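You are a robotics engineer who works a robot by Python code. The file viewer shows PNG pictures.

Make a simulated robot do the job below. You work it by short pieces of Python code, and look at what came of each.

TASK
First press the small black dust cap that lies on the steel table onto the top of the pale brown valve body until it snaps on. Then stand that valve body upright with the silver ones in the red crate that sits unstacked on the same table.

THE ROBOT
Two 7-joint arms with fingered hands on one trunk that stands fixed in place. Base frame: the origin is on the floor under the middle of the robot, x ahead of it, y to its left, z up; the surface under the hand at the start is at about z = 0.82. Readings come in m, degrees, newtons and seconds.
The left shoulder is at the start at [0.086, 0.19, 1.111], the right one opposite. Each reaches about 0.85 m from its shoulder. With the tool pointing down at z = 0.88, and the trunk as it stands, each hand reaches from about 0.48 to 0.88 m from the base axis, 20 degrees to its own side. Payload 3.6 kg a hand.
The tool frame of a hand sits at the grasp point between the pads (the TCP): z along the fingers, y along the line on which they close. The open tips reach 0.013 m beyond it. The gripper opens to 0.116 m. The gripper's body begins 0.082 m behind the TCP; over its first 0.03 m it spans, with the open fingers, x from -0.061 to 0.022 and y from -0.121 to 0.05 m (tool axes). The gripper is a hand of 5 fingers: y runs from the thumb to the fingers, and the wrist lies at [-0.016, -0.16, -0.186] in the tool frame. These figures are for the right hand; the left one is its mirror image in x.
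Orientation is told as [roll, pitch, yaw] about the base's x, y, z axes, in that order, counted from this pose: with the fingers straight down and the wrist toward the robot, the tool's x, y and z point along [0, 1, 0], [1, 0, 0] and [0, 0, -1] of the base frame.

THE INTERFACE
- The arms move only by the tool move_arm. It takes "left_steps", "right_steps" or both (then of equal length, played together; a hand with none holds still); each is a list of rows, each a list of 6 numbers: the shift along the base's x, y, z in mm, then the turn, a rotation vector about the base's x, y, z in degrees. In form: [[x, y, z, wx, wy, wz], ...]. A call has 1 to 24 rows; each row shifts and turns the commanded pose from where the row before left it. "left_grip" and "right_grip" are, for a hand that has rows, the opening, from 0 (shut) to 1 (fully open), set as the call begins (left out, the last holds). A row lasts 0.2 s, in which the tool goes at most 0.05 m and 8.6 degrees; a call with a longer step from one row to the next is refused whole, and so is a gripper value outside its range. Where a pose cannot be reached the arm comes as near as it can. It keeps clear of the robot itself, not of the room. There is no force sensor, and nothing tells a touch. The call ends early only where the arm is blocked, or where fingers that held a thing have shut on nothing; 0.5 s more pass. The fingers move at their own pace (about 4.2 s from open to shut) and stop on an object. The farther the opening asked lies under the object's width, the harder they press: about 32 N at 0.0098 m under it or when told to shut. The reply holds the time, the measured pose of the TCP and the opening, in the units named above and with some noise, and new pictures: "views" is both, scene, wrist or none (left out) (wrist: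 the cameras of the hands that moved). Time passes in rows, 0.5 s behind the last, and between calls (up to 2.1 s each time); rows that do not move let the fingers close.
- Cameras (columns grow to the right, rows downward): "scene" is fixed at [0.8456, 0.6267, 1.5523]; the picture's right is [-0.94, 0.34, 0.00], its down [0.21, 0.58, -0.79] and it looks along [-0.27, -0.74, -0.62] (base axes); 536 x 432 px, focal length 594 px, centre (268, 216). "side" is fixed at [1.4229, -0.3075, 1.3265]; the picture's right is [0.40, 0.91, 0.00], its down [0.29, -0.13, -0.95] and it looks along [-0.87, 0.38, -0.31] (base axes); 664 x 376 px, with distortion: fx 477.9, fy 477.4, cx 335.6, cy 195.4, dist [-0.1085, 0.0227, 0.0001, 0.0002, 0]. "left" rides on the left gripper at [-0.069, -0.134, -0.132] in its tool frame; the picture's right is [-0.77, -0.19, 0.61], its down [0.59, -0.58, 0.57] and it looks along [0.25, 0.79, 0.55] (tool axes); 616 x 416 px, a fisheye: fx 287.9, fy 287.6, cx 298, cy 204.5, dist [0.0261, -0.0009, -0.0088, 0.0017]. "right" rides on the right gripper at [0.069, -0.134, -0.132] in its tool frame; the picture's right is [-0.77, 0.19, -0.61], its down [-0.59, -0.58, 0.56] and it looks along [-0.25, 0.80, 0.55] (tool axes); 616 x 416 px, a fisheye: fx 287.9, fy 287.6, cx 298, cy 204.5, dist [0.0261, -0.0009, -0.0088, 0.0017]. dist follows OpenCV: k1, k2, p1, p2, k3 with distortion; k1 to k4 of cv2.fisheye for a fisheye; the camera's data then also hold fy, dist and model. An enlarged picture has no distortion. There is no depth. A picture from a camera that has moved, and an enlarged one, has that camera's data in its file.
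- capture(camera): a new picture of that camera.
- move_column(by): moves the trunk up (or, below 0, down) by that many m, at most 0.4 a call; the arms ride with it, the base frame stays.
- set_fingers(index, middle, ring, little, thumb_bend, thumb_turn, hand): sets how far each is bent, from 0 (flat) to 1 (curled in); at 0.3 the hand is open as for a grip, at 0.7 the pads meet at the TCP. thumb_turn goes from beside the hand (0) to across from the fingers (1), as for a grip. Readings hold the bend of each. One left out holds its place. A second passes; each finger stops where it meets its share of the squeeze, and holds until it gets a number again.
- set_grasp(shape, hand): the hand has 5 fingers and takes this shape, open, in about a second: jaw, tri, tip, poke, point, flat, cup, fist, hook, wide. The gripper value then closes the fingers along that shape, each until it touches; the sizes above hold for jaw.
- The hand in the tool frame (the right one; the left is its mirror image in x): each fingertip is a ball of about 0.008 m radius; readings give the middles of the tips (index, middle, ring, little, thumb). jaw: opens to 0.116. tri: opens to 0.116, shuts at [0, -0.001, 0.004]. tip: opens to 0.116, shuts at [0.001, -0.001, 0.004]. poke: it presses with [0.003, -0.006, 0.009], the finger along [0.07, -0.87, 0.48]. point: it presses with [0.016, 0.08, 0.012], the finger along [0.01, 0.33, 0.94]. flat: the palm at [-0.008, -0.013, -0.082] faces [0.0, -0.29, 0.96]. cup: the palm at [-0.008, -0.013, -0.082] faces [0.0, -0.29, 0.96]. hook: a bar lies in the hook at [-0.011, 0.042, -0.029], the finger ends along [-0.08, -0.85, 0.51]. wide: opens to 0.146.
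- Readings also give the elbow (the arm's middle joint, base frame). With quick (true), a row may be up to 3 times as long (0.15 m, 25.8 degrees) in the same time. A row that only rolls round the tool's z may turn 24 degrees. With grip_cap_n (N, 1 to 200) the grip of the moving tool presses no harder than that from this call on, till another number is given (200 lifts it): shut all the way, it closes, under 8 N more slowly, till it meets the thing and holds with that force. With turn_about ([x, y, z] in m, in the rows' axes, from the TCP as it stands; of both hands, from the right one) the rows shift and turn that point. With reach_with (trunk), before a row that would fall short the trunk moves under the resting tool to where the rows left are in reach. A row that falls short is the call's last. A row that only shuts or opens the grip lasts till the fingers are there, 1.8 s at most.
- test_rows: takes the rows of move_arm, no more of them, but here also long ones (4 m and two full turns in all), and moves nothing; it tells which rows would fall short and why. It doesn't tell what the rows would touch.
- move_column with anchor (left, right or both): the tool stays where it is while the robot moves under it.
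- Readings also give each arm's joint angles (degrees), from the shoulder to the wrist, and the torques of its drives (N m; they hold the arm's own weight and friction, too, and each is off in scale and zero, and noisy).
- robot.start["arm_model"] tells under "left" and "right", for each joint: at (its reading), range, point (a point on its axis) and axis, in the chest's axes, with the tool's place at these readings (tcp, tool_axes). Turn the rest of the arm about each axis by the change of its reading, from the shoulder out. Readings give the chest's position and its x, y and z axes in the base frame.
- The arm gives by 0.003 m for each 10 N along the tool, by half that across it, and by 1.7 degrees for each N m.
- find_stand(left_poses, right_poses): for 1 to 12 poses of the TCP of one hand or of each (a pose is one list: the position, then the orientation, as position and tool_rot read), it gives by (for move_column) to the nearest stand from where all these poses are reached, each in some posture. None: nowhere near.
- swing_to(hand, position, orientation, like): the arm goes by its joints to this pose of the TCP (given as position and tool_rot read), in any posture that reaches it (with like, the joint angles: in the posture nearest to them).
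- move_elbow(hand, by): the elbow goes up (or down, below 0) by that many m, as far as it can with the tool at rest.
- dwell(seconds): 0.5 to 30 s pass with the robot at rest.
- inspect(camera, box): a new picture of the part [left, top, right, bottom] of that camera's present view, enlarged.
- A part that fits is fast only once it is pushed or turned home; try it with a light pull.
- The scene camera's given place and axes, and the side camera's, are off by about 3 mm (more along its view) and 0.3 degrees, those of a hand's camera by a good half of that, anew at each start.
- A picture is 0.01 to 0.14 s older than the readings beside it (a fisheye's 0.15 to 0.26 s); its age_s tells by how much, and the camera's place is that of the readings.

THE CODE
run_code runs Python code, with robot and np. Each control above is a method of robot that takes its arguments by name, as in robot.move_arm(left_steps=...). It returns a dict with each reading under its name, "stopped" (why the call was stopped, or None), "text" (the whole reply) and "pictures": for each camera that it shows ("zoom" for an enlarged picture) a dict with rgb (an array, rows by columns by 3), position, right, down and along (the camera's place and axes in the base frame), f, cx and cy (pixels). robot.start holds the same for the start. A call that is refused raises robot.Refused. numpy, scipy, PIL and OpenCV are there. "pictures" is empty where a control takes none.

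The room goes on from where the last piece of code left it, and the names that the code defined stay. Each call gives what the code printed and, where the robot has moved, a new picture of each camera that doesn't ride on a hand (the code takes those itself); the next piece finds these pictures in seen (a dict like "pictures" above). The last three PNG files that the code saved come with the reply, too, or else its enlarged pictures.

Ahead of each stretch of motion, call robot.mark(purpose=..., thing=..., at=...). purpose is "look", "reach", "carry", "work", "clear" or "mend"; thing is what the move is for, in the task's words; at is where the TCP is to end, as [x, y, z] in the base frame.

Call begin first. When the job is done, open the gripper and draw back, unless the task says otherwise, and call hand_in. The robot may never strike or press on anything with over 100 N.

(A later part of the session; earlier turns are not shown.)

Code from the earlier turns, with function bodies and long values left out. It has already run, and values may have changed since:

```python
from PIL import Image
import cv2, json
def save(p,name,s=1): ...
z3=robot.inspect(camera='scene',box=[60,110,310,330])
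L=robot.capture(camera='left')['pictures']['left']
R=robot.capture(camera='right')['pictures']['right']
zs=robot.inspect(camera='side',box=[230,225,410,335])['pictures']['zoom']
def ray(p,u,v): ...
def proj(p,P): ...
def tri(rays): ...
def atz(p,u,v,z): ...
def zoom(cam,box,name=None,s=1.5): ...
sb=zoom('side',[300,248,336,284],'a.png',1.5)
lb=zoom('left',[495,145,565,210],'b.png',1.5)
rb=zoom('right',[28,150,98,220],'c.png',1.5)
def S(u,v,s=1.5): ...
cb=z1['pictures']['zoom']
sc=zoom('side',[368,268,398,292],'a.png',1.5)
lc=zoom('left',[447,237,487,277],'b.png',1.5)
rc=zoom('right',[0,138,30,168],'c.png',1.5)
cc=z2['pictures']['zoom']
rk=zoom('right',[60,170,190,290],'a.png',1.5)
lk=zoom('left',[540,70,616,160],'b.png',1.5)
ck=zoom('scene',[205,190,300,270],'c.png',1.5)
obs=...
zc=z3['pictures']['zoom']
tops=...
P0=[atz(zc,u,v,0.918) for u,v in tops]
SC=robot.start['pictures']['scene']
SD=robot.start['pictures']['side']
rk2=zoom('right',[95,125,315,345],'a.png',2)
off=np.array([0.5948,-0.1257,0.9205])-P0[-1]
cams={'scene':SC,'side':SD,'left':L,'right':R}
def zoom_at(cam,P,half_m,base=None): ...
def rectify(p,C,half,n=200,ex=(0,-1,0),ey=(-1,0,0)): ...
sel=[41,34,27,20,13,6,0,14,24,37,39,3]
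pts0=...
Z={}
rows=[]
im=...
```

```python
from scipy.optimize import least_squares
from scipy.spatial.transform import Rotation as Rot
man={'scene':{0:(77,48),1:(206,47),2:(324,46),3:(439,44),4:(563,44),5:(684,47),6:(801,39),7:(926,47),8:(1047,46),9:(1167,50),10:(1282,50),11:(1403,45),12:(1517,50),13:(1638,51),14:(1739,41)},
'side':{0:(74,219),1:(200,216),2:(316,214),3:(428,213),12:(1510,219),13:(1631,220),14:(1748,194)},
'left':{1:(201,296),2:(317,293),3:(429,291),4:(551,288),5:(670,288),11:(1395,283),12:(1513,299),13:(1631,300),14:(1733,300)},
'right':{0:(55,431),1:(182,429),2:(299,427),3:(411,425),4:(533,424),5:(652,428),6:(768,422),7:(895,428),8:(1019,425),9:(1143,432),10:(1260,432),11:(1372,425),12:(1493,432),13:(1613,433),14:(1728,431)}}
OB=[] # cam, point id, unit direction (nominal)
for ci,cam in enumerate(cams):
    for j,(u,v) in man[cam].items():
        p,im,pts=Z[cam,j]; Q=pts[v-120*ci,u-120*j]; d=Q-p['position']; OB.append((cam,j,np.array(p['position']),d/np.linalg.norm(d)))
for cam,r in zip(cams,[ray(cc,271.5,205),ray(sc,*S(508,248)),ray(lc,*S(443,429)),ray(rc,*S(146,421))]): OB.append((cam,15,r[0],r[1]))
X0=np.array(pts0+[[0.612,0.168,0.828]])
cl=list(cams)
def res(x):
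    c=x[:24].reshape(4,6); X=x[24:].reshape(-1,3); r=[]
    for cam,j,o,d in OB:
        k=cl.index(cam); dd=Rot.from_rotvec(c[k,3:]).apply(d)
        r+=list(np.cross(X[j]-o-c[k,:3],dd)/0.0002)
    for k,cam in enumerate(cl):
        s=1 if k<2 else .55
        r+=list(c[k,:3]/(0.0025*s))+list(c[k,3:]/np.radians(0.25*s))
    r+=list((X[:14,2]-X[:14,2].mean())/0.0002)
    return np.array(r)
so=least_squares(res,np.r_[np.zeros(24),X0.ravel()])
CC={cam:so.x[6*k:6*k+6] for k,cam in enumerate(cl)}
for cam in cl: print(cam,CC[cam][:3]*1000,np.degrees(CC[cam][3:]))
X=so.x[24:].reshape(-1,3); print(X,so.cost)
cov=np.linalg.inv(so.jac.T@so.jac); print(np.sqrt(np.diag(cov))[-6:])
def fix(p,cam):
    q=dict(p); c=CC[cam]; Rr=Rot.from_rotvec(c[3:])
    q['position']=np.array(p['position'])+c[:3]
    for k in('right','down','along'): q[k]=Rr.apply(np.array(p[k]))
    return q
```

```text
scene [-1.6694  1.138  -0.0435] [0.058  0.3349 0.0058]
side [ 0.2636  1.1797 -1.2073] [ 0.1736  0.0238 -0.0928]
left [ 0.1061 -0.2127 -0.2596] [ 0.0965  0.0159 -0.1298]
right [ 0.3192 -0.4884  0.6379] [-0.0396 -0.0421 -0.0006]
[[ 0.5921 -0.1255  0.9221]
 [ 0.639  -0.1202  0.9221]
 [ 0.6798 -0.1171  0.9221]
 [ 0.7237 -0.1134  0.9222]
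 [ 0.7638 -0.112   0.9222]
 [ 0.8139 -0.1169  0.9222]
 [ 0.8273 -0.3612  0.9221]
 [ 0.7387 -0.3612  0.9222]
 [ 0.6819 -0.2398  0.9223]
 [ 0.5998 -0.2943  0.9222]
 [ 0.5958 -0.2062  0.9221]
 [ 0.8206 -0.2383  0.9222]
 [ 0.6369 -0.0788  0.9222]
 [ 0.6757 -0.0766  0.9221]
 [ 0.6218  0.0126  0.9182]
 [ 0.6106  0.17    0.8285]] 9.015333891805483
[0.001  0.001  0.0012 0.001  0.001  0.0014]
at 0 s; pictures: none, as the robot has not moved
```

```python
BODY=X[14].copy(); CAP=X[15].copy()
def circ(c,r,z,n=90):
    a=np.linspace(0,2*np.pi,n); return np.stack([c[0]+r*np.cos(a),c[1]+r*np.sin(a),np.full(n,z)],1)
def overlay(p,curves,s=2,name=None,dots=()):
    im=np.array(Image.fromarray(p['rgb']).resize((int(p['rgb'].shape[1]*s),int(p['rgb'].shape[0]*s)),Image.LANCZOS))
    for c in curves:
        u=(proj(p,c)+.5)*s-.5
        for q in u: cv2.circle(im,(int(round(q[0])),int(round(q[1]))),1,(0,255,0),-1)
    for c in dots:
        q=(proj(p,c)[0]+.5)*s-.5; cv2.circle(im,(int(round(q[0])),int(round(q[1]))),3,(255,0,0),-1)
    if name: Image.fromarray(im).save(name)
    return im
# vertical-axis measurement: for a pixel on the near side at radius r -> z
def near_z(p,uv,c,r):
    o,d=ray(p,*uv); a=d[0]**2+d[1]**2; w=o[:2]-c[:2]; b=w@d[:2]; disc=b*b-a*(w@w-r*r)
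    t=(-b-np.sqrt(max(disc,0)))/a; return (o+t*d)[2]
def lat(p,uv,c):
    o,d=ray(p,*uv); w=c[:2]-o[:2]; n=d[:2]/np.linalg.norm(d[:2]); return (n[0]*w[1]-n[1]*w[0])*1000
f=fix(sb,'side')
for nm,a,b in [('collar',(375,200),(633,200)),('shaft',(388,330),(623,330)),('boss',(440,158),(567,158)),('nipple',(476,133),(531,133))]:
    print(nm,lat(f,S(*a),BODY),lat(f,S(*b),BODY))
print('boss top',near_z(f,S(503,169),BODY,.0082),'boss bottom',near_z(f,S(503,198),BODY,.0082),'collar top edge',near_z(f,S(503,226),BODY,.016),'collar bottom',near_z(f,S(505,300),BODY,.0166),'nipple base',near_z(f,S(503,150),BODY,.0035))
g=fix(cb,'scene')
print('bottom',near_z(g,(246,379),BODY,.015),'ring',near_z(g,(247,309),BODY,.0152), lat(g,(197,330),BODY),lat(g,(296,330),BODY))
print('bolt',tri([ray(f,*S(560,202)),ray(fix(lb,'left'),*S(311,342)),ray(g,210,140)]))
print('table spot',tri([ray(g,341,339),ray(fix(lb,'left'),*S(503,745)),ray(fix(rb,'right'),*S(315,697))]))
print('table spot',tri([ray(fix(cc,'scene'),99,202),ray(fix(lc,'left'),*S(429,230)),ray(fix(rc,'right'),*S(612,486))]))
f=fix(sc,'side')
print('cap',lat(f,S(414,280),CAP),lat(f,S(601,280),CAP),lat(f,S(410,322),CAP),lat(f,S(603,328),CAP))
print('cap edge',near_z(f,S(507,291),CAP,.009),near_z(f,S(507,299),CAP,.0098),near_z(f,S(507,364),CAP,.0101),near_z(f,S(507,373),CAP,.0101))
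# rim and dividers
r=fix(rk,'right'); k=fix(ck,'scene')
print('slot',tri([ray(r,*S(465,560)),ray(k,*S(566,131))]))
print('cross A/D',tri([ray(r,*S(620,514)),ray(k,*S(306,331))]), tri([ray(r,*S(765,592)),ray(k,*S(244,221))]))
```

```text
collar -16.69487846750445 16.266699682232712
shaft -15.28448319028003 14.92034586042923
boss -8.334303451318249 7.861884208900383
nipple -3.711486112924156 3.294834676145608
boss top 0.9153280338917309 boss bottom 0.9112889920753577 collar top edge 0.9111965950324239 collar bottom 0.9012090562555025 nipple base 0.9157242206057719
bottom 0.8205421695463889 ring 0.851258660666454 -14.914606456723517 14.823534741225691
bolt (array([0.6341, 0.0152, 0.9117]), [0.2, 0.1, 0.0])
table spot (array([0.5942, 0.021 , 0.8198]), [0.3, 0.1, 0.3])
table spot (array([0.6374, 0.1531, 0.8196]), [0.0, 0.2, 0.1])
cap -9.365401891694658 9.549972953470542 -9.623995761816605 9.950528968018679
cap edge 0.8283755325282713 0.827902447156883 0.8207390100985007 0.8197222111936853
slot (array([ 0.5583, -0.1327,  0.9398]), [0.0, 0.0])
cross A/D (array([ 0.6133, -0.1429,  0.8918]), [0.6, 0.6]) (array([ 0.615 , -0.1853,  0.8915]), [0.1, 0.1])
at 0 s; pictures: none, as the robot has not moved
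```

```python
def plan(p,C,half,n=900,step=0.01,gain=1.0):
    im,pts=rectify(p,C,half,n); im=np.clip(im*gain,0,255).astype(np.uint8).copy(); ov=im.copy()
    for x in np.arange(np.ceil((C[0]-half)/step),np.floor((C[0]+half)/step)+1)*step:
        v=int(round((C[0]-x)/half*n/2+(n-1)/2)); cv2.line(ov,(0,v),(n,v),(0,255,0),1); cv2.putText(im,f'{x:.3f}',(2,v-2),0,.4,(255,255,0),1);cv2.putText(ov,f'{x:.3f}',(2,v-2),0,.4,(255,255,0),1)
    for y in np.arange(np.ceil((C[1]-half)/step),np.floor((C[1]+half)/step)+1)*step:
        u=int(round((C[1]-y)/half*n/2+(n-1)/2)); cv2.line(ov,(u,0),(u,n),(0,255,0),1); cv2.putText(im,f'{y:.3f}',(u+1,12),0,.35,(255,255,0),1);cv2.putText(ov,f'{y:.3f}',(u+1,12),0,.35,(255,255,0),1)
    return cv2.addWeighted(im,.75,ov,.25,0)
r=fix(rk,'right')
Image.fromarray(plan(r,(0.61,-0.09,0.8917),0.07,gain=1.5)).save('a.png')
Image.fromarray(plan(r,(0.61,-0.09,0.9398),0.07,gain=1.2)).save('b.png')
for nm,uv,z in [('divider end',(343,367),.8917),('cross',(477,437),.8917),('div along x',(402,508),.8917),('cross AD',(620,514),.8917),('cross BC',(577,330),.8917),('rim inner y',(300,247),.9398),('rim inner y',(640,18),.9398),('rim inner x',(200,408),.9398),('rim inner x',(900,759),.9398),('corner',(150,370),.9398)]:
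    print(nm,atz(r,*S(*uv),z))
```

```text
divider end [ 0.6085 -0.0687  0.8917]
cross [ 0.6108 -0.1031  0.8917]
div along x [ 0.585  -0.1044  0.8917]
cross AD [ 0.6128 -0.1426  0.8917]
cross BC [ 0.654  -0.0984  0.8917]
rim inner y [ 0.601  -0.0579  0.9398]
rim inner y [ 0.7238 -0.0527  0.9398]
rim inner x [ 0.5585 -0.075   0.9398]
rim inner x [ 0.5685 -0.2355  0.9398]
corner [ 0.5601 -0.0632  0.9398]
at 0 s; pictures: a.png, b.png
```

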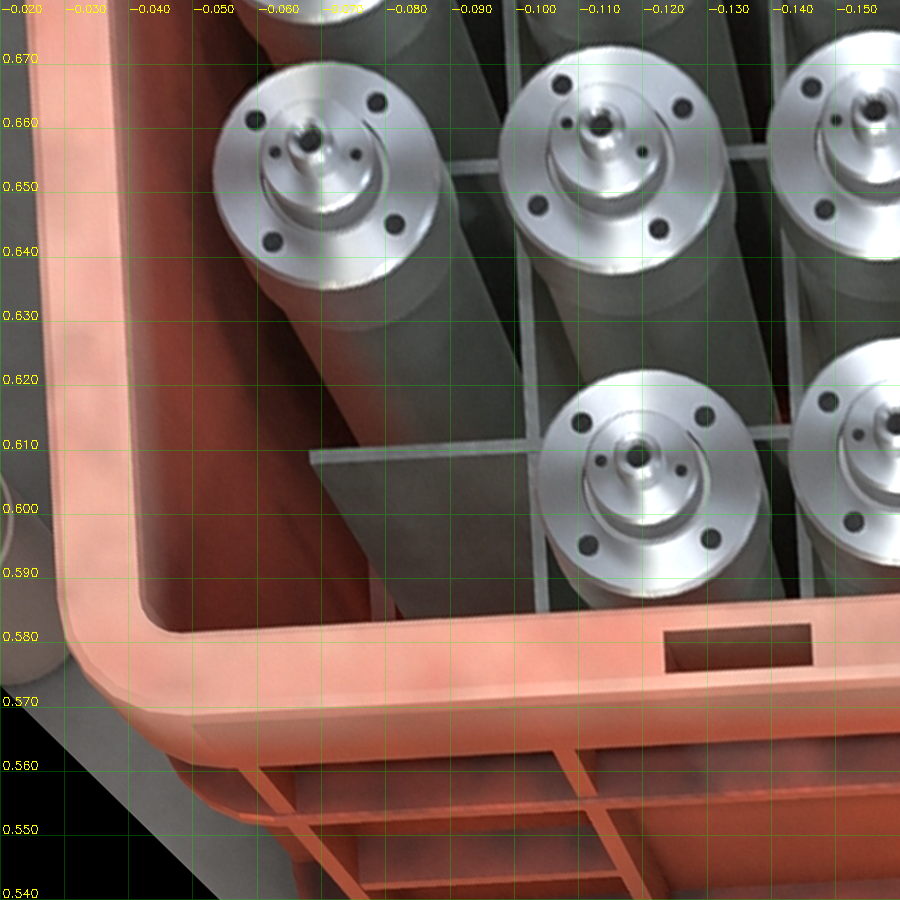

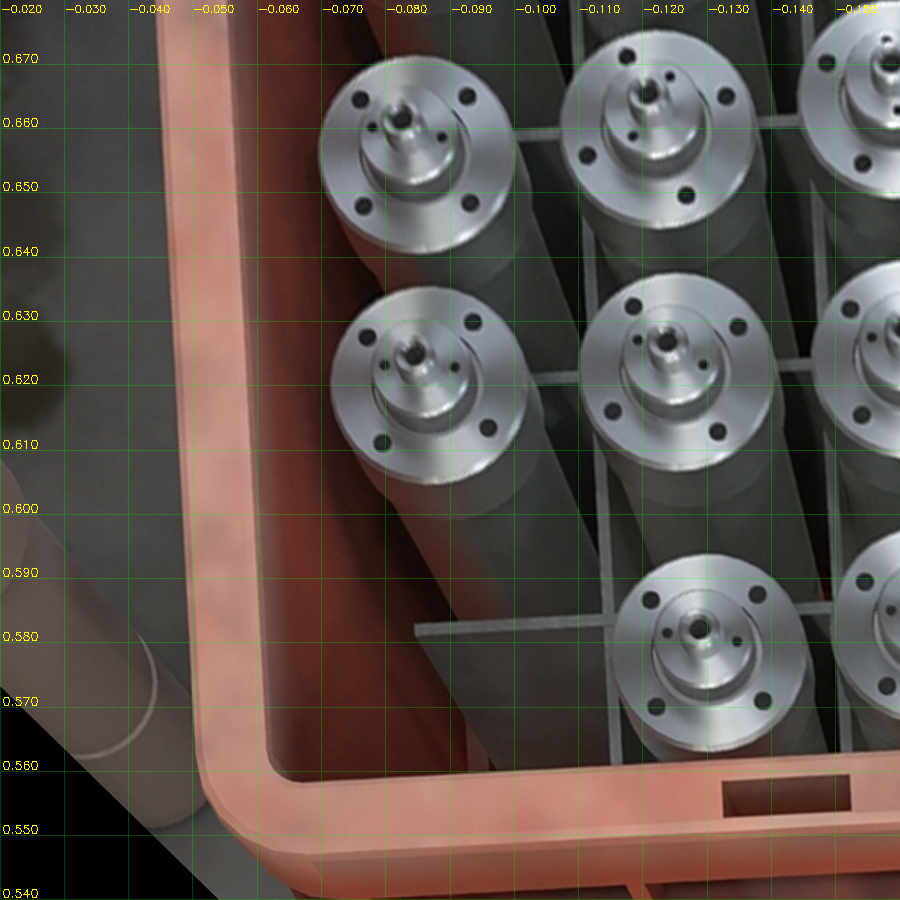

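```python
h1=zoom('scene',[195,0,325,100],'a.png',2)
h2=zoom('scene',[375,170,536,345],'b.png',2)
h3=zoom('side',[0,105,170,185],'c.png',1.5)
```

```text
at 0 s; pictures: a.png, b.png, c.png
```

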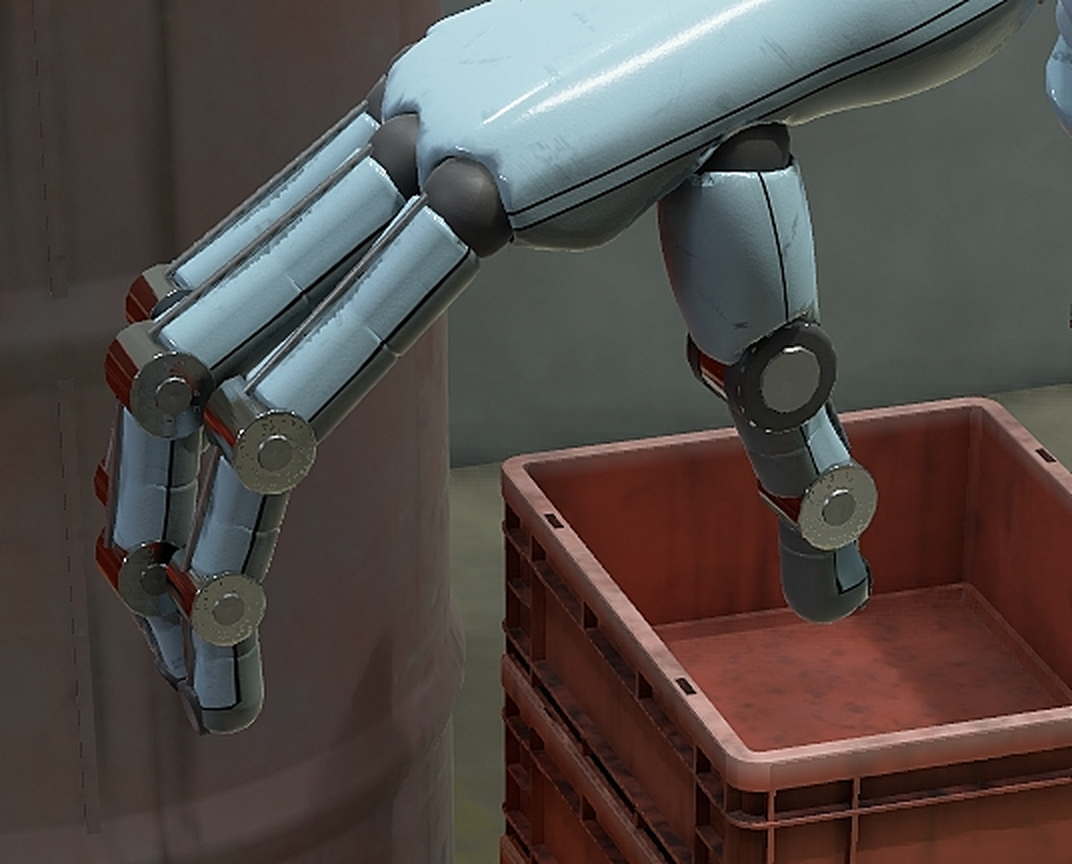

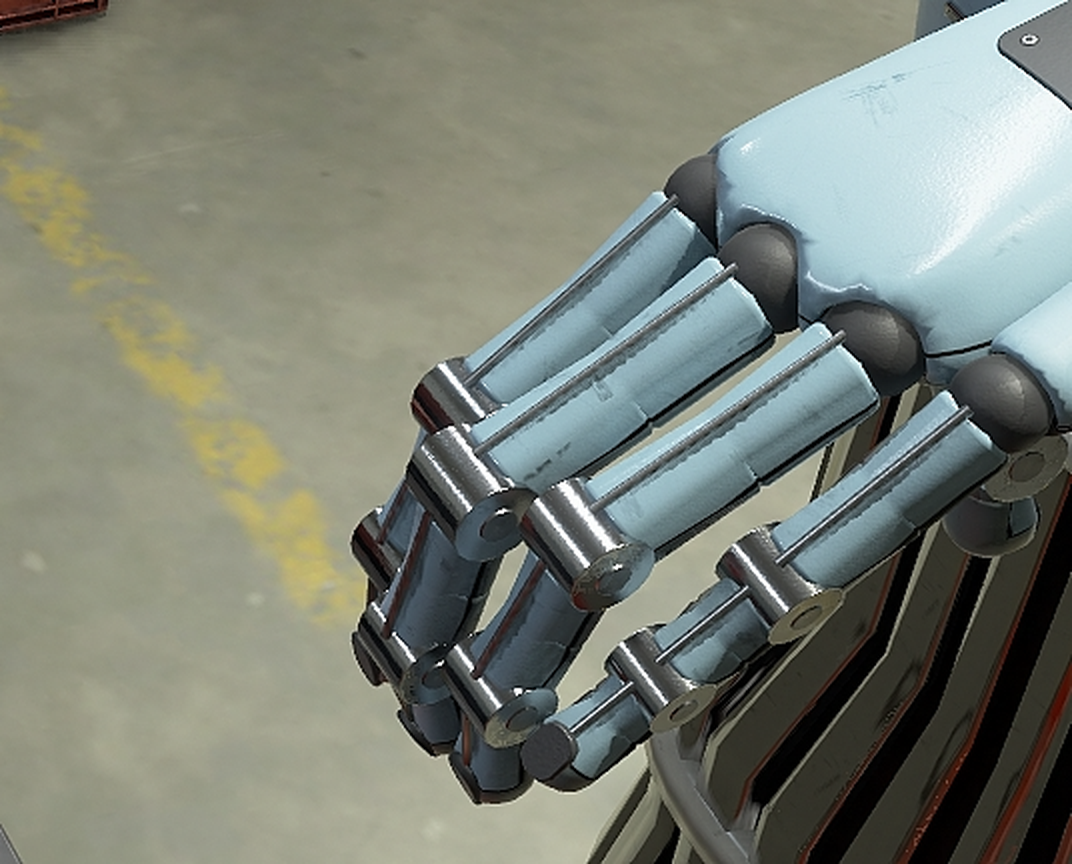

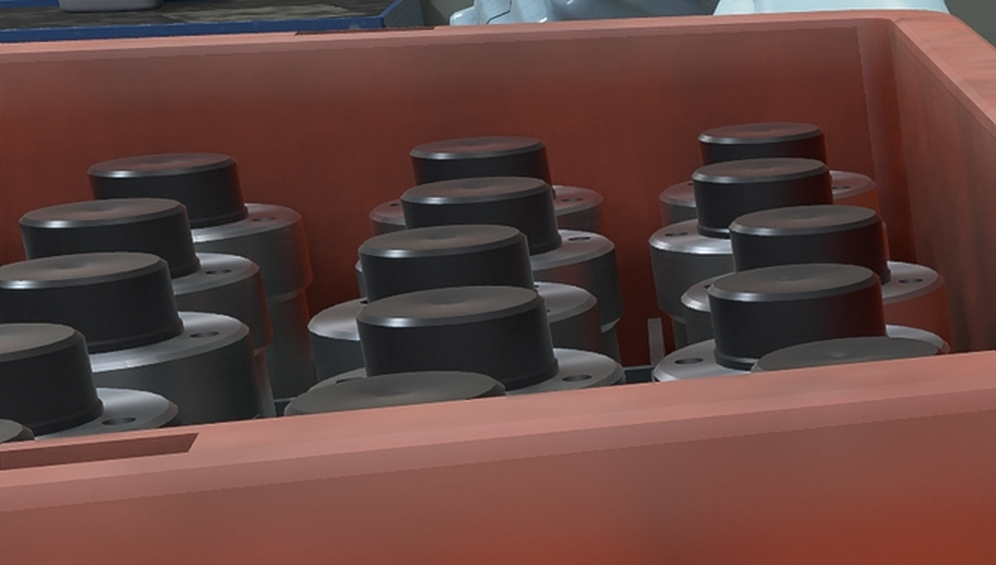

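```python
R0=np.array([[0,1,0],[1,0,0],[0,0,-1.]]).T
def Rtool(rpy): return Rot.from_euler('xyz',rpy,degrees=True).as_matrix()@R0
def totool(P,pos,rpy): return (np.array(P)-pos)@Rtool(rpy)
def tobase(p,pos,rpy): return np.array(pos)+np.array(p)@Rtool(rpy).T
st=robot.start
def onplane(p,uv,pos,rpy,xt):
    o,d=ray(p,*uv); o=totool(o,pos,rpy); d=d@Rtool(rpy); return o+d*(xt-o[0])/d[0]
h=fix(h1,'scene'); pos=np.array(st['right_position']); rpy=st['right_tool_rot']
for nm,uv,xt in [('th tip',(824,582),0),('th IP',(839,506),.009),('th MCP',(790,378),.013),('th base',(745,165),.002),('ix tip',(230,700),.009),('ix DIP',(229,607),.017),('ix PIP',(276,452),.019),('ix MCP',(468,205),.012)]:
    print(nm,onplane(h,S(*uv,2),pos,rpy,xt))
print((proj(h,tobase(st['right_fingertips'],pos,rpy))+.5)*2)
lp=np.array(st['left_position'])
for yaw in (0,-20,-35,-45):
    rows=[list((np.array([.6106,.17,.87])-lp)*1000)+[0,0,yaw],[0,0,-37,0,0,0],[0,0,110,0,0,0],[11,-157,0,0,0,0],[0,0,-20,0,0,0],[0,0,140,0,0,0],[-33,-96,0,0,0,0],[0,0,-135,0,0,0]]
    print(yaw,robot.test_rows(left_steps=rows)['text'])
```

```text
th tip [ 0.     -0.0655  0.002 ]
th IP [ 0.009  -0.0645 -0.0186]
th MCP [ 0.013  -0.0512 -0.0491]
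th base [ 0.002  -0.0448 -0.089 ]
ix tip [0.009  0.0663 0.0041]
ix DIP [ 0.017   0.0678 -0.0195]
ix PIP [ 0.019   0.0577 -0.0508]
ix MCP [ 0.012   0.0158 -0.0917]
[[233.1722 705.2912]
 [203.3767 665.2255]
 [177.3976 604.4763]
 [155.6368 484.592 ]
 [830.1867 590.373 ]]
0 every row is in reach
left fingertips at the last pose, as now bent (base frame): [[0.654, -0.092, 0.922], [0.654, -0.073, 0.922], [0.654, -0.055, 0.927], [0.654, -0.039, 0.947], [0.521, -0.083, 0.923]]
-20 every row is in reach
left fingertips at the last pose, as now bent (base frame): [[0.647, -0.114, 0.922], [0.653, -0.096, 0.922], [0.66, -0.079, 0.927], [0.665, -0.064, 0.947], [0.525, -0.06, 0.923]]
-35 every row is in reach
left fingertips at the last pose, as now bent (base frame): [[0.637, -0.128, 0.922], [0.648, -0.112, 0.922], [0.658, -0.097, 0.927], [0.667, -0.084, 0.947], [0.533, -0.044, 0.923]]
-45 every row is in reach
left fingertips at the last pose, as now bent (base frame): [[0.628, -0.136, 0.922], [0.642, -0.122, 0.922], [0.655, -0.109, 0.927], [0.666, -0.098, 0.947], [0.541, -0.035, 0.923]]
at 0 s; pictures: scene, side
```

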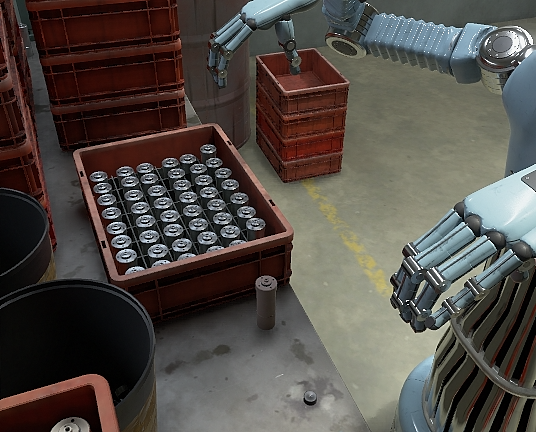

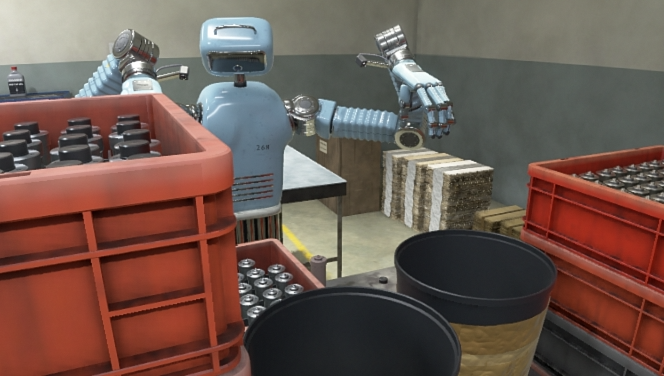

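```python
cmd={'p':np.array(st['left_position']),'R':Rot.from_euler('xyz',[0,0,0],degrees=True)}
def ease(t): return t*t*(3-2*t)
def mkrows(p,rpy=None,n=8,via=None,pad=0):
    p=np.array(p,float); R1=cmd['R'] if rpy is None else Rot.from_euler('xyz',rpy,degrees=True)
    rv=(R1*cmd['R'].inv()).as_rotvec(degrees=True)
    ctrl=[cmd['p']]+[np.array(v,float) for v in (via or [])]+[p]
    def bez(t):
        c=list(ctrl)
        while len(c)>1: c=[a*(1-t)+b*t for a,b in zip(c,c[1:])]
        return c[0]
    ts=[ease(i/n) for i in range(n+1)]
    rows=[[float(x) for x in np.r_[(bez(b)-bez(a))*1000,rv*(b-a)]] for a,b in zip(ts,ts[1:])]+[[0]*6]*pad
    return rows,p,R1
def show(r):
    print('t',r['time'],'stopped',r['stopped']); print('pos',r['left_position'],'cmd',cmd['p'],'rot',r['left_tool_rot'],'gap',r['left_finger_gap'],'bend',r['left_bend'])
    print('tips tool',r['left_fingertips']); print('tips base',tobase(r['left_fingertips'],r['left_position'],r['left_tool_rot']).round(4).tolist())
    print('q',r['left_joint angles'],'tau',r['left_joint torques'],'chest',r['chest position'])
def go(p,rpy=None,n=8,via=None,pad=0,**kw):
    global last
    rows,p,R1=mkrows(p,rpy,n,via,pad)
    last=robot.move_arm(left_steps=rows,**kw); cmd['p']=p; cmd['R']=R1; show(last); return last
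robot.mark(purpose='reach',thing='small black dust cap',at=[0.6106,0.170,0.837])
r=robot.set_grasp(shape='tri',hand='left'); show(r)
r=go([0.6100,0.1705,0.862],[0,-6,-35],n=16,via=[[0.60,0.185,0.98]],left_grip=0.23,views='wrist')
save(r['pictures']['left'],'a.png',2)
```

```text
t 0.9 stopped None
pos [0.5183, 0.2993, 1.1383] cmd [0.5184 0.2992 1.1383] rot [0.0, 0.0, 0.1] gap 0.1069 bend [0.3, 0.3, 0.93, 0.92, 0.36, 0.98]
tips tool [[-0.0103, 0.066, 0.0048], [0.0102, 0.0664, 0.005], [0.0271, -0.025, -0.048], [0.0378, -0.0286, -0.0505], [0.0014, -0.0671, 0.0041]]
tips base [[0.5843, 0.2891, 1.1335], [0.5847, 0.3096, 1.1333], [0.4933, 0.3264, 1.1863], [0.4896, 0.3371, 1.1888], [0.4512, 0.3006, 1.1342]]
q [59.1, 67.5, 9.9, 116.2, 65.5, -111.5, 33.6] tau [11.92, 9.36, 4.59, -0.18, -0.8, 1.23, 0.24] chest [0.0476, 0.0001, 1.1078]
t 4.5 stopped None
pos [0.6116, 0.1703, 0.8603] cmd [0.61   0.1705 0.862 ] rot [0.2, -6.1, -34.8] gap 0.0263 bend [0.6, 0.61, 0.95, 0.96, 0.6, 1.0]
tips tool [[-0.0108, 0.0211, 0.0047], [0.0099, 0.0207, 0.0051], [0.0249, -0.0263, -0.0506], [0.0373, -0.0286, -0.06], [-0.0006, -0.0227, 0.0046]]
tips base [[0.6231, 0.1492, 0.8578], [0.6346, 0.1664, 0.8575], [0.5998, 0.2086, 0.9079], [0.6042, 0.2206, 0.9171], [0.5931, 0.1824, 0.8533]]
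q [35.0, 52.1, -14.9, 105.2, 61.6, -56.1, -2.0] tau [12.34, 8.15, 7.02, 3.7, -0.08, 1.62, 0.34] chest [0.0488, -0.0002, 1.1088]
at 4 s; pictures: scene, side, a.png
```

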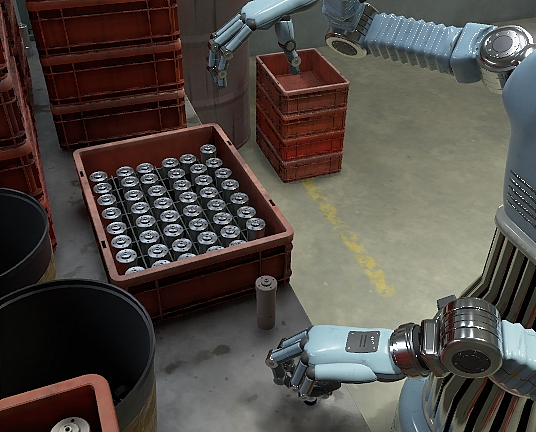

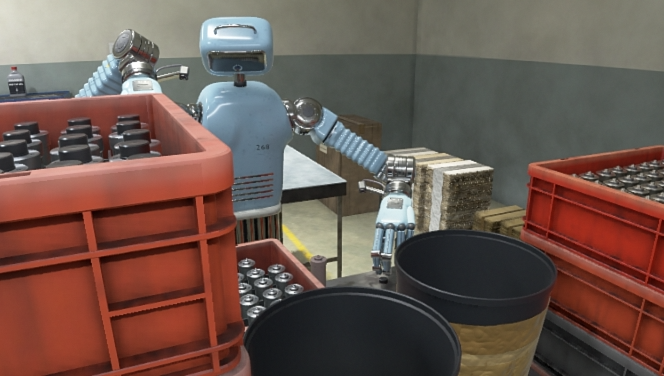

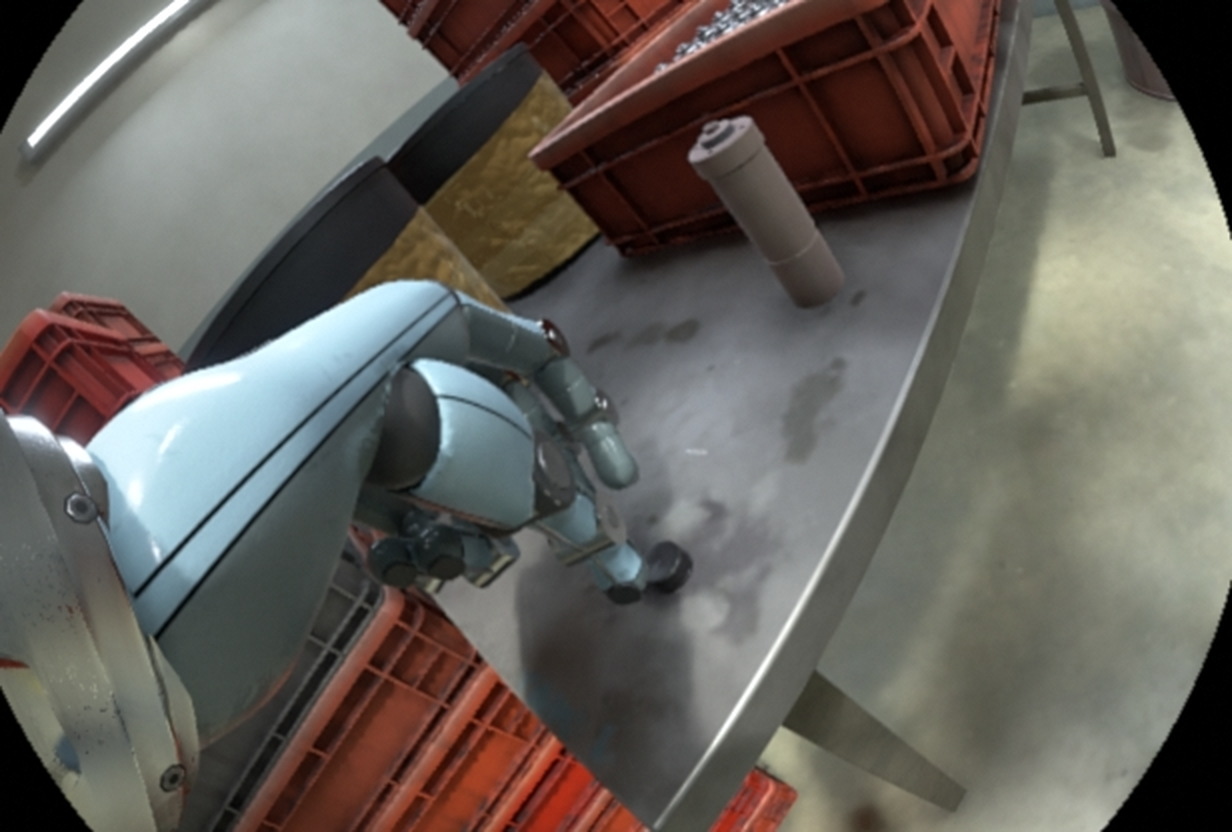

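```python
def refresh():
    global last
    r=robot.capture(camera='left'); cams['left']=r['pictures']['left']
    cams['right']=robot.capture(camera='right')['pictures']['right']
    return r
r=refresh(); print(r.keys()); print(r['text']); print(cams['left']['position'],last['pictures']['left']['position'],cams['right']['position'])
def ball(p,c,rad=0.008):
    d=np.array(c)-p['position']; d/=np.linalg.norm(d); a=np.cross(d,[0,0,1]);a/=np.linalg.norm(a);b=np.cross(d,a)
    t=np.linspace(0,2*np.pi,40)[:,None]; return c+rad*(np.cos(t)*a+np.sin(t)*b)
def look(P,half=0.035,curves=(),which=('left','right','side'),tips=True,s=1.5):
    out={}
    T=tobase(last['left_fingertips'],last['left_position'],last['left_tool_rot'])[[0,1,4]]
    for cam,nm in zip(which,'abc'):
        p=fix(zoom_at(cam,P,half),cam); out[cam]=p
        overlay(p,list(curves)+([ball(p,t) for t in T] if tips else []),s,nm+'.png')
    return out
V=look([0.611,0.17,0.84],0.04,[circ(CAP,.009,.8284,40),circ(CAP,.0098,.8203,40)])
```

```text
dict_keys(['stopped', 'text', 'taken', 'pictures'])
taken
[0.4509 0.1986 0.9767] [0.4509 0.1986 0.9767] [ 0.405  -0.1915  1.2561]
at 4 s; pictures: a.png, b.png, c.png
```

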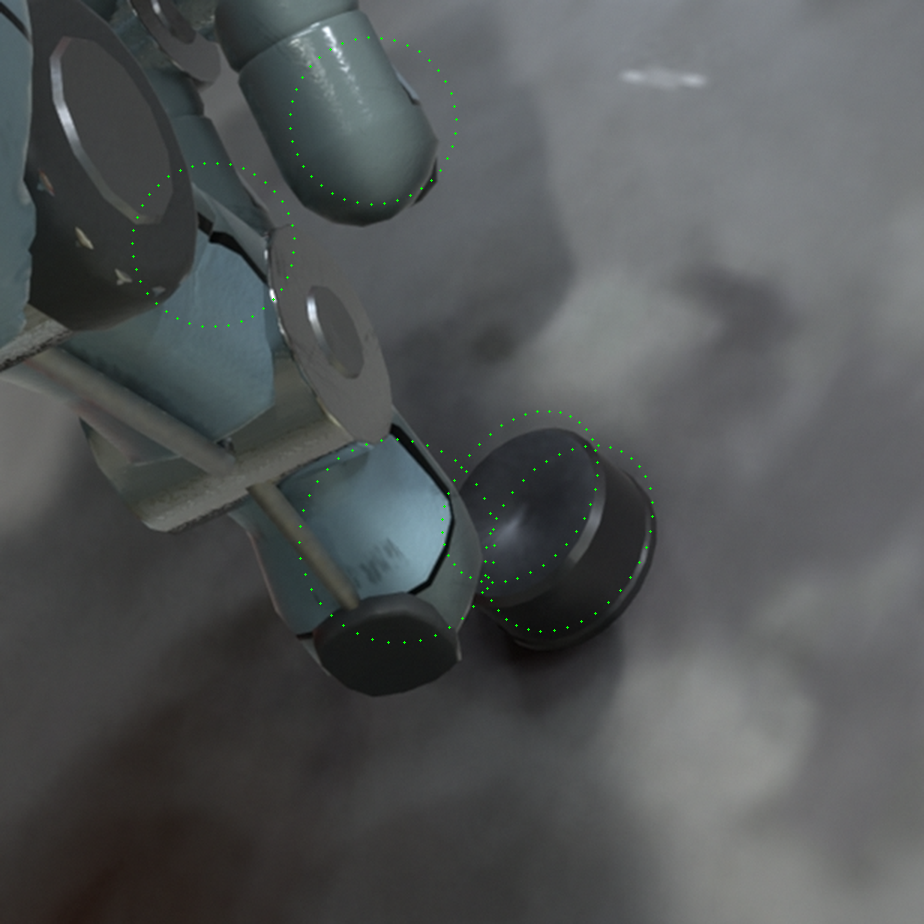

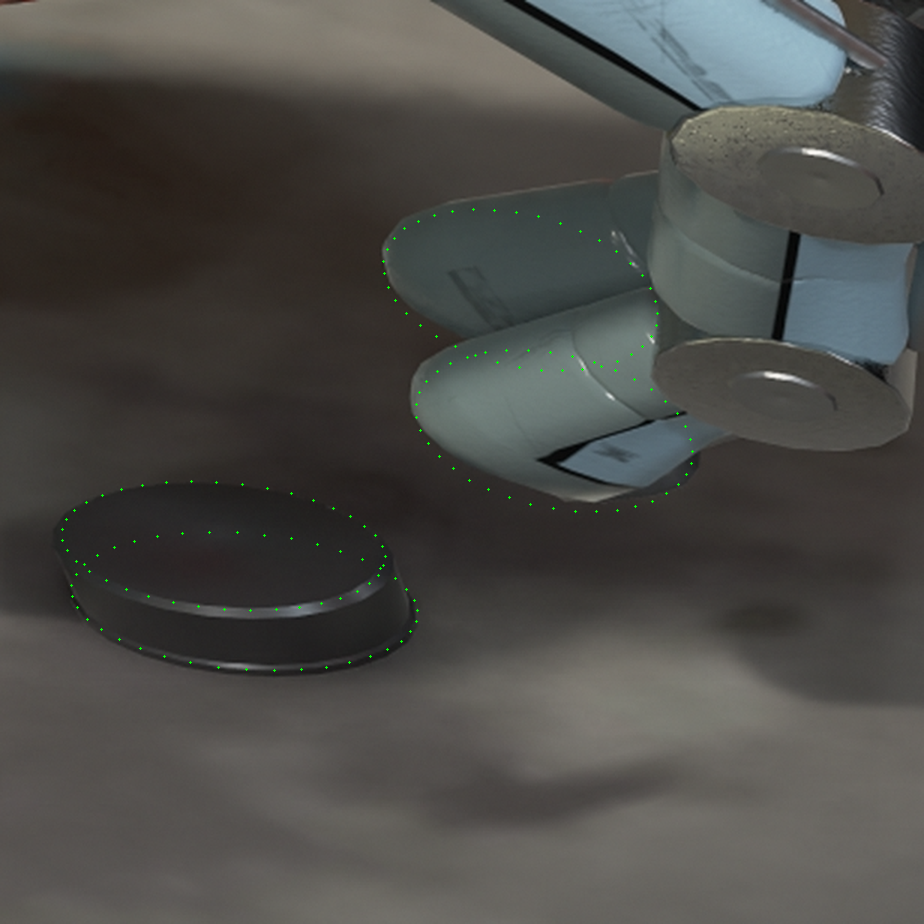

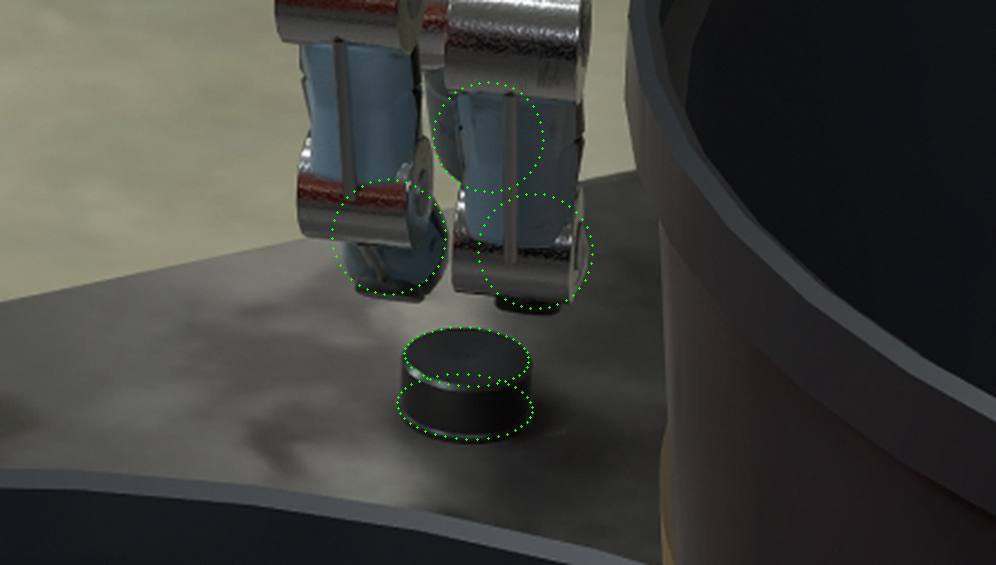

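```python
r=go([0.6090,0.1711,0.8348],[0,0,-35],n=6)
refresh()
V=look([0.611,0.17,0.83],0.035,[circ(CAP,.009,.8284,40),circ(CAP,.0098,.8203,40)])
```

```text
t 5.9 stopped None
pos [0.6091, 0.171, 0.8336] cmd [0.609  0.1711 0.8348] rot [-0.3, 0.0, -34.8] gap 0.0263 bend [0.6, 0.61, 0.95, 0.96, 0.6, 1.0]
tips tool [[-0.0108, 0.0211, 0.0047], [0.0099, 0.0207, 0.0051], [0.0249, -0.0263, -0.0506], [0.0373, -0.0286, -0.06], [-0.0006, -0.0227, 0.0046]]
tips base [[0.6202, 0.1501, 0.829], [0.6317, 0.1673, 0.8284], [0.6019, 0.2067, 0.8841], [0.6071, 0.2182, 0.8934], [0.5901, 0.1834, 0.829]]
q [37.8, 51.3, -18.4, 101.5, 61.3, -59.8, -1.9] tau [13.02, 8.0, 6.83, 3.67, -0.06, 1.5, 0.3] chest [0.0489, -0.0002, 1.1088]
at 6 s; pictures: scene, side, a.png, b.png, c.png
```

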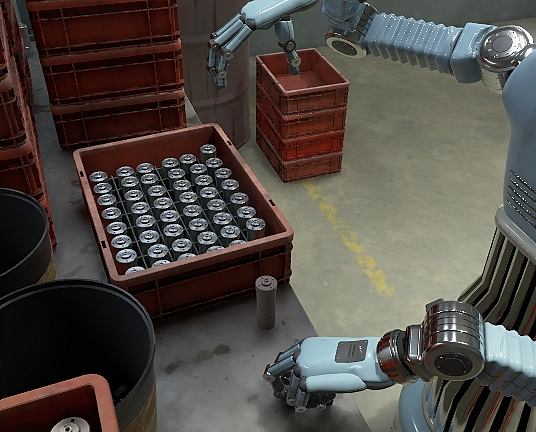

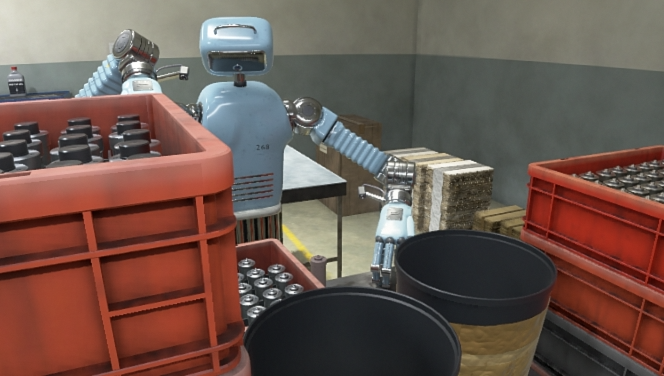

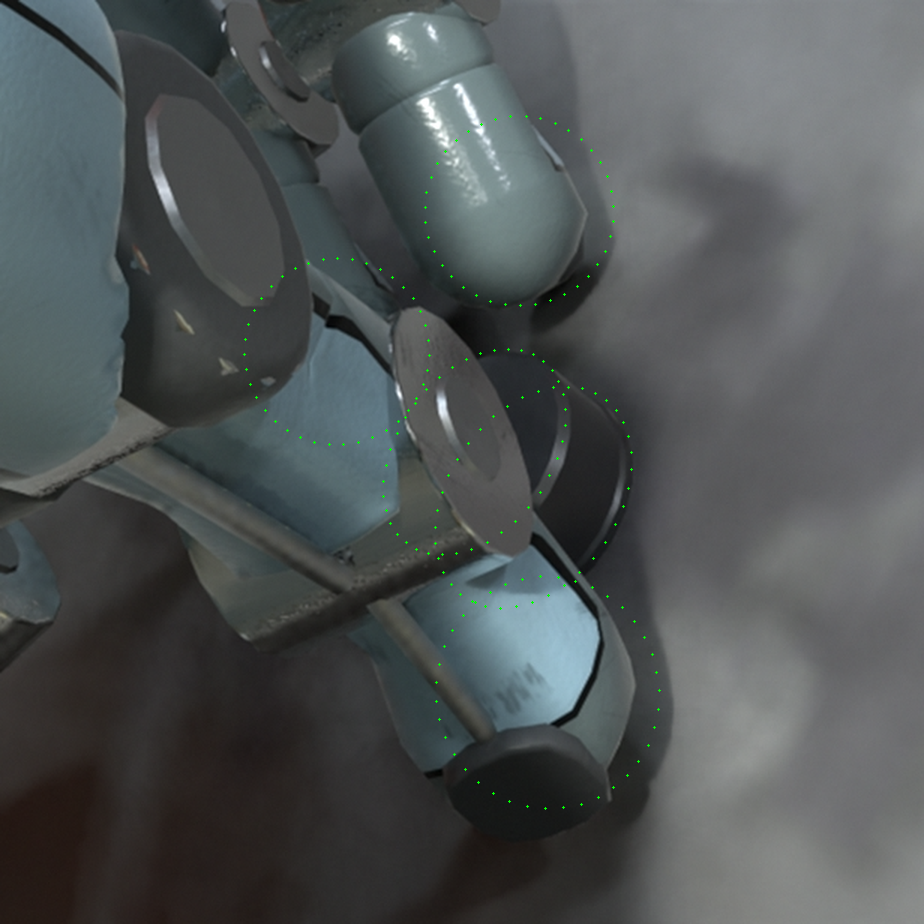

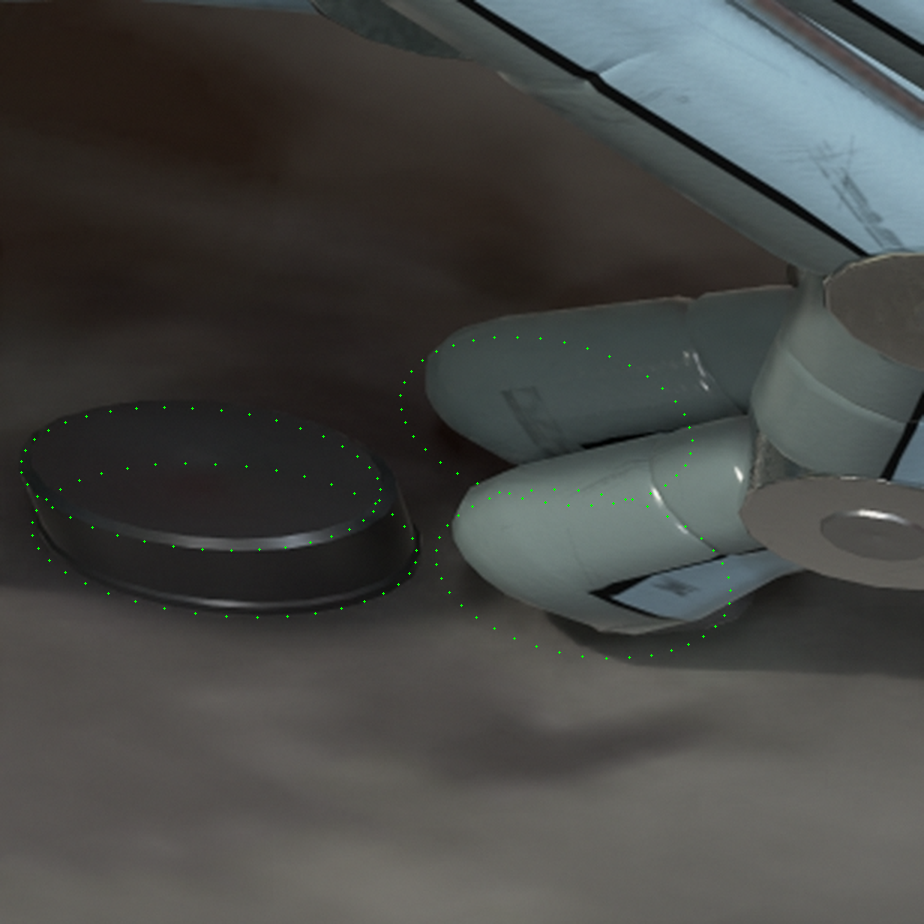

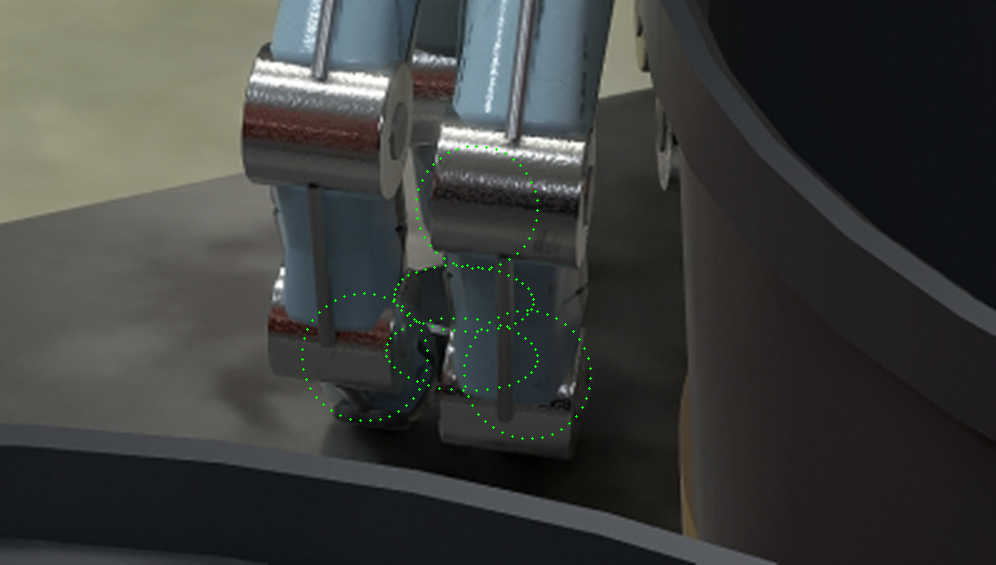

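```python
r=go([0.6096,0.1709,0.8341],n=1,pad=4,left_grip=0.0,grip_cap_n=20)
refresh()
V=look([0.611,0.17,0.83],0.035,[circ(CAP,.009,.8284,40),circ(CAP,.0098,.8203,40)])
```

```text
t 8.0 stopped None
pos [0.6093, 0.1708, 0.8331] cmd [0.6096 0.1709 0.8341] rot [-0.3, -0.1, -34.8] gap 0.0077 bend [0.67, 0.67, 1.0, 1.0, 0.65, 1.0]
tips tool [[-0.0096, 0.0108, 0.0048], [0.0092, 0.0108, 0.0048], [0.0254, -0.0268, -0.063], [0.0379, -0.0265, -0.0718], [0.0, -0.0148, 0.0028]]
tips base [[0.6127, 0.1567, 0.8284], [0.6234, 0.1722, 0.8283], [0.6019, 0.2073, 0.8959], [0.6093, 0.2174, 0.9047], [0.5971, 0.1792, 0.8303]]
q [37.7, 51.2, -18.4, 101.5, 61.2, -59.6, -2.0] tau [11.81, 8.06, 6.31, 3.03, 0.07, 1.07, 0.29] chest [0.0487, -0.0002, 1.1088]
at 8 s; pictures: scene, side, a.png, b.png, c.png
```

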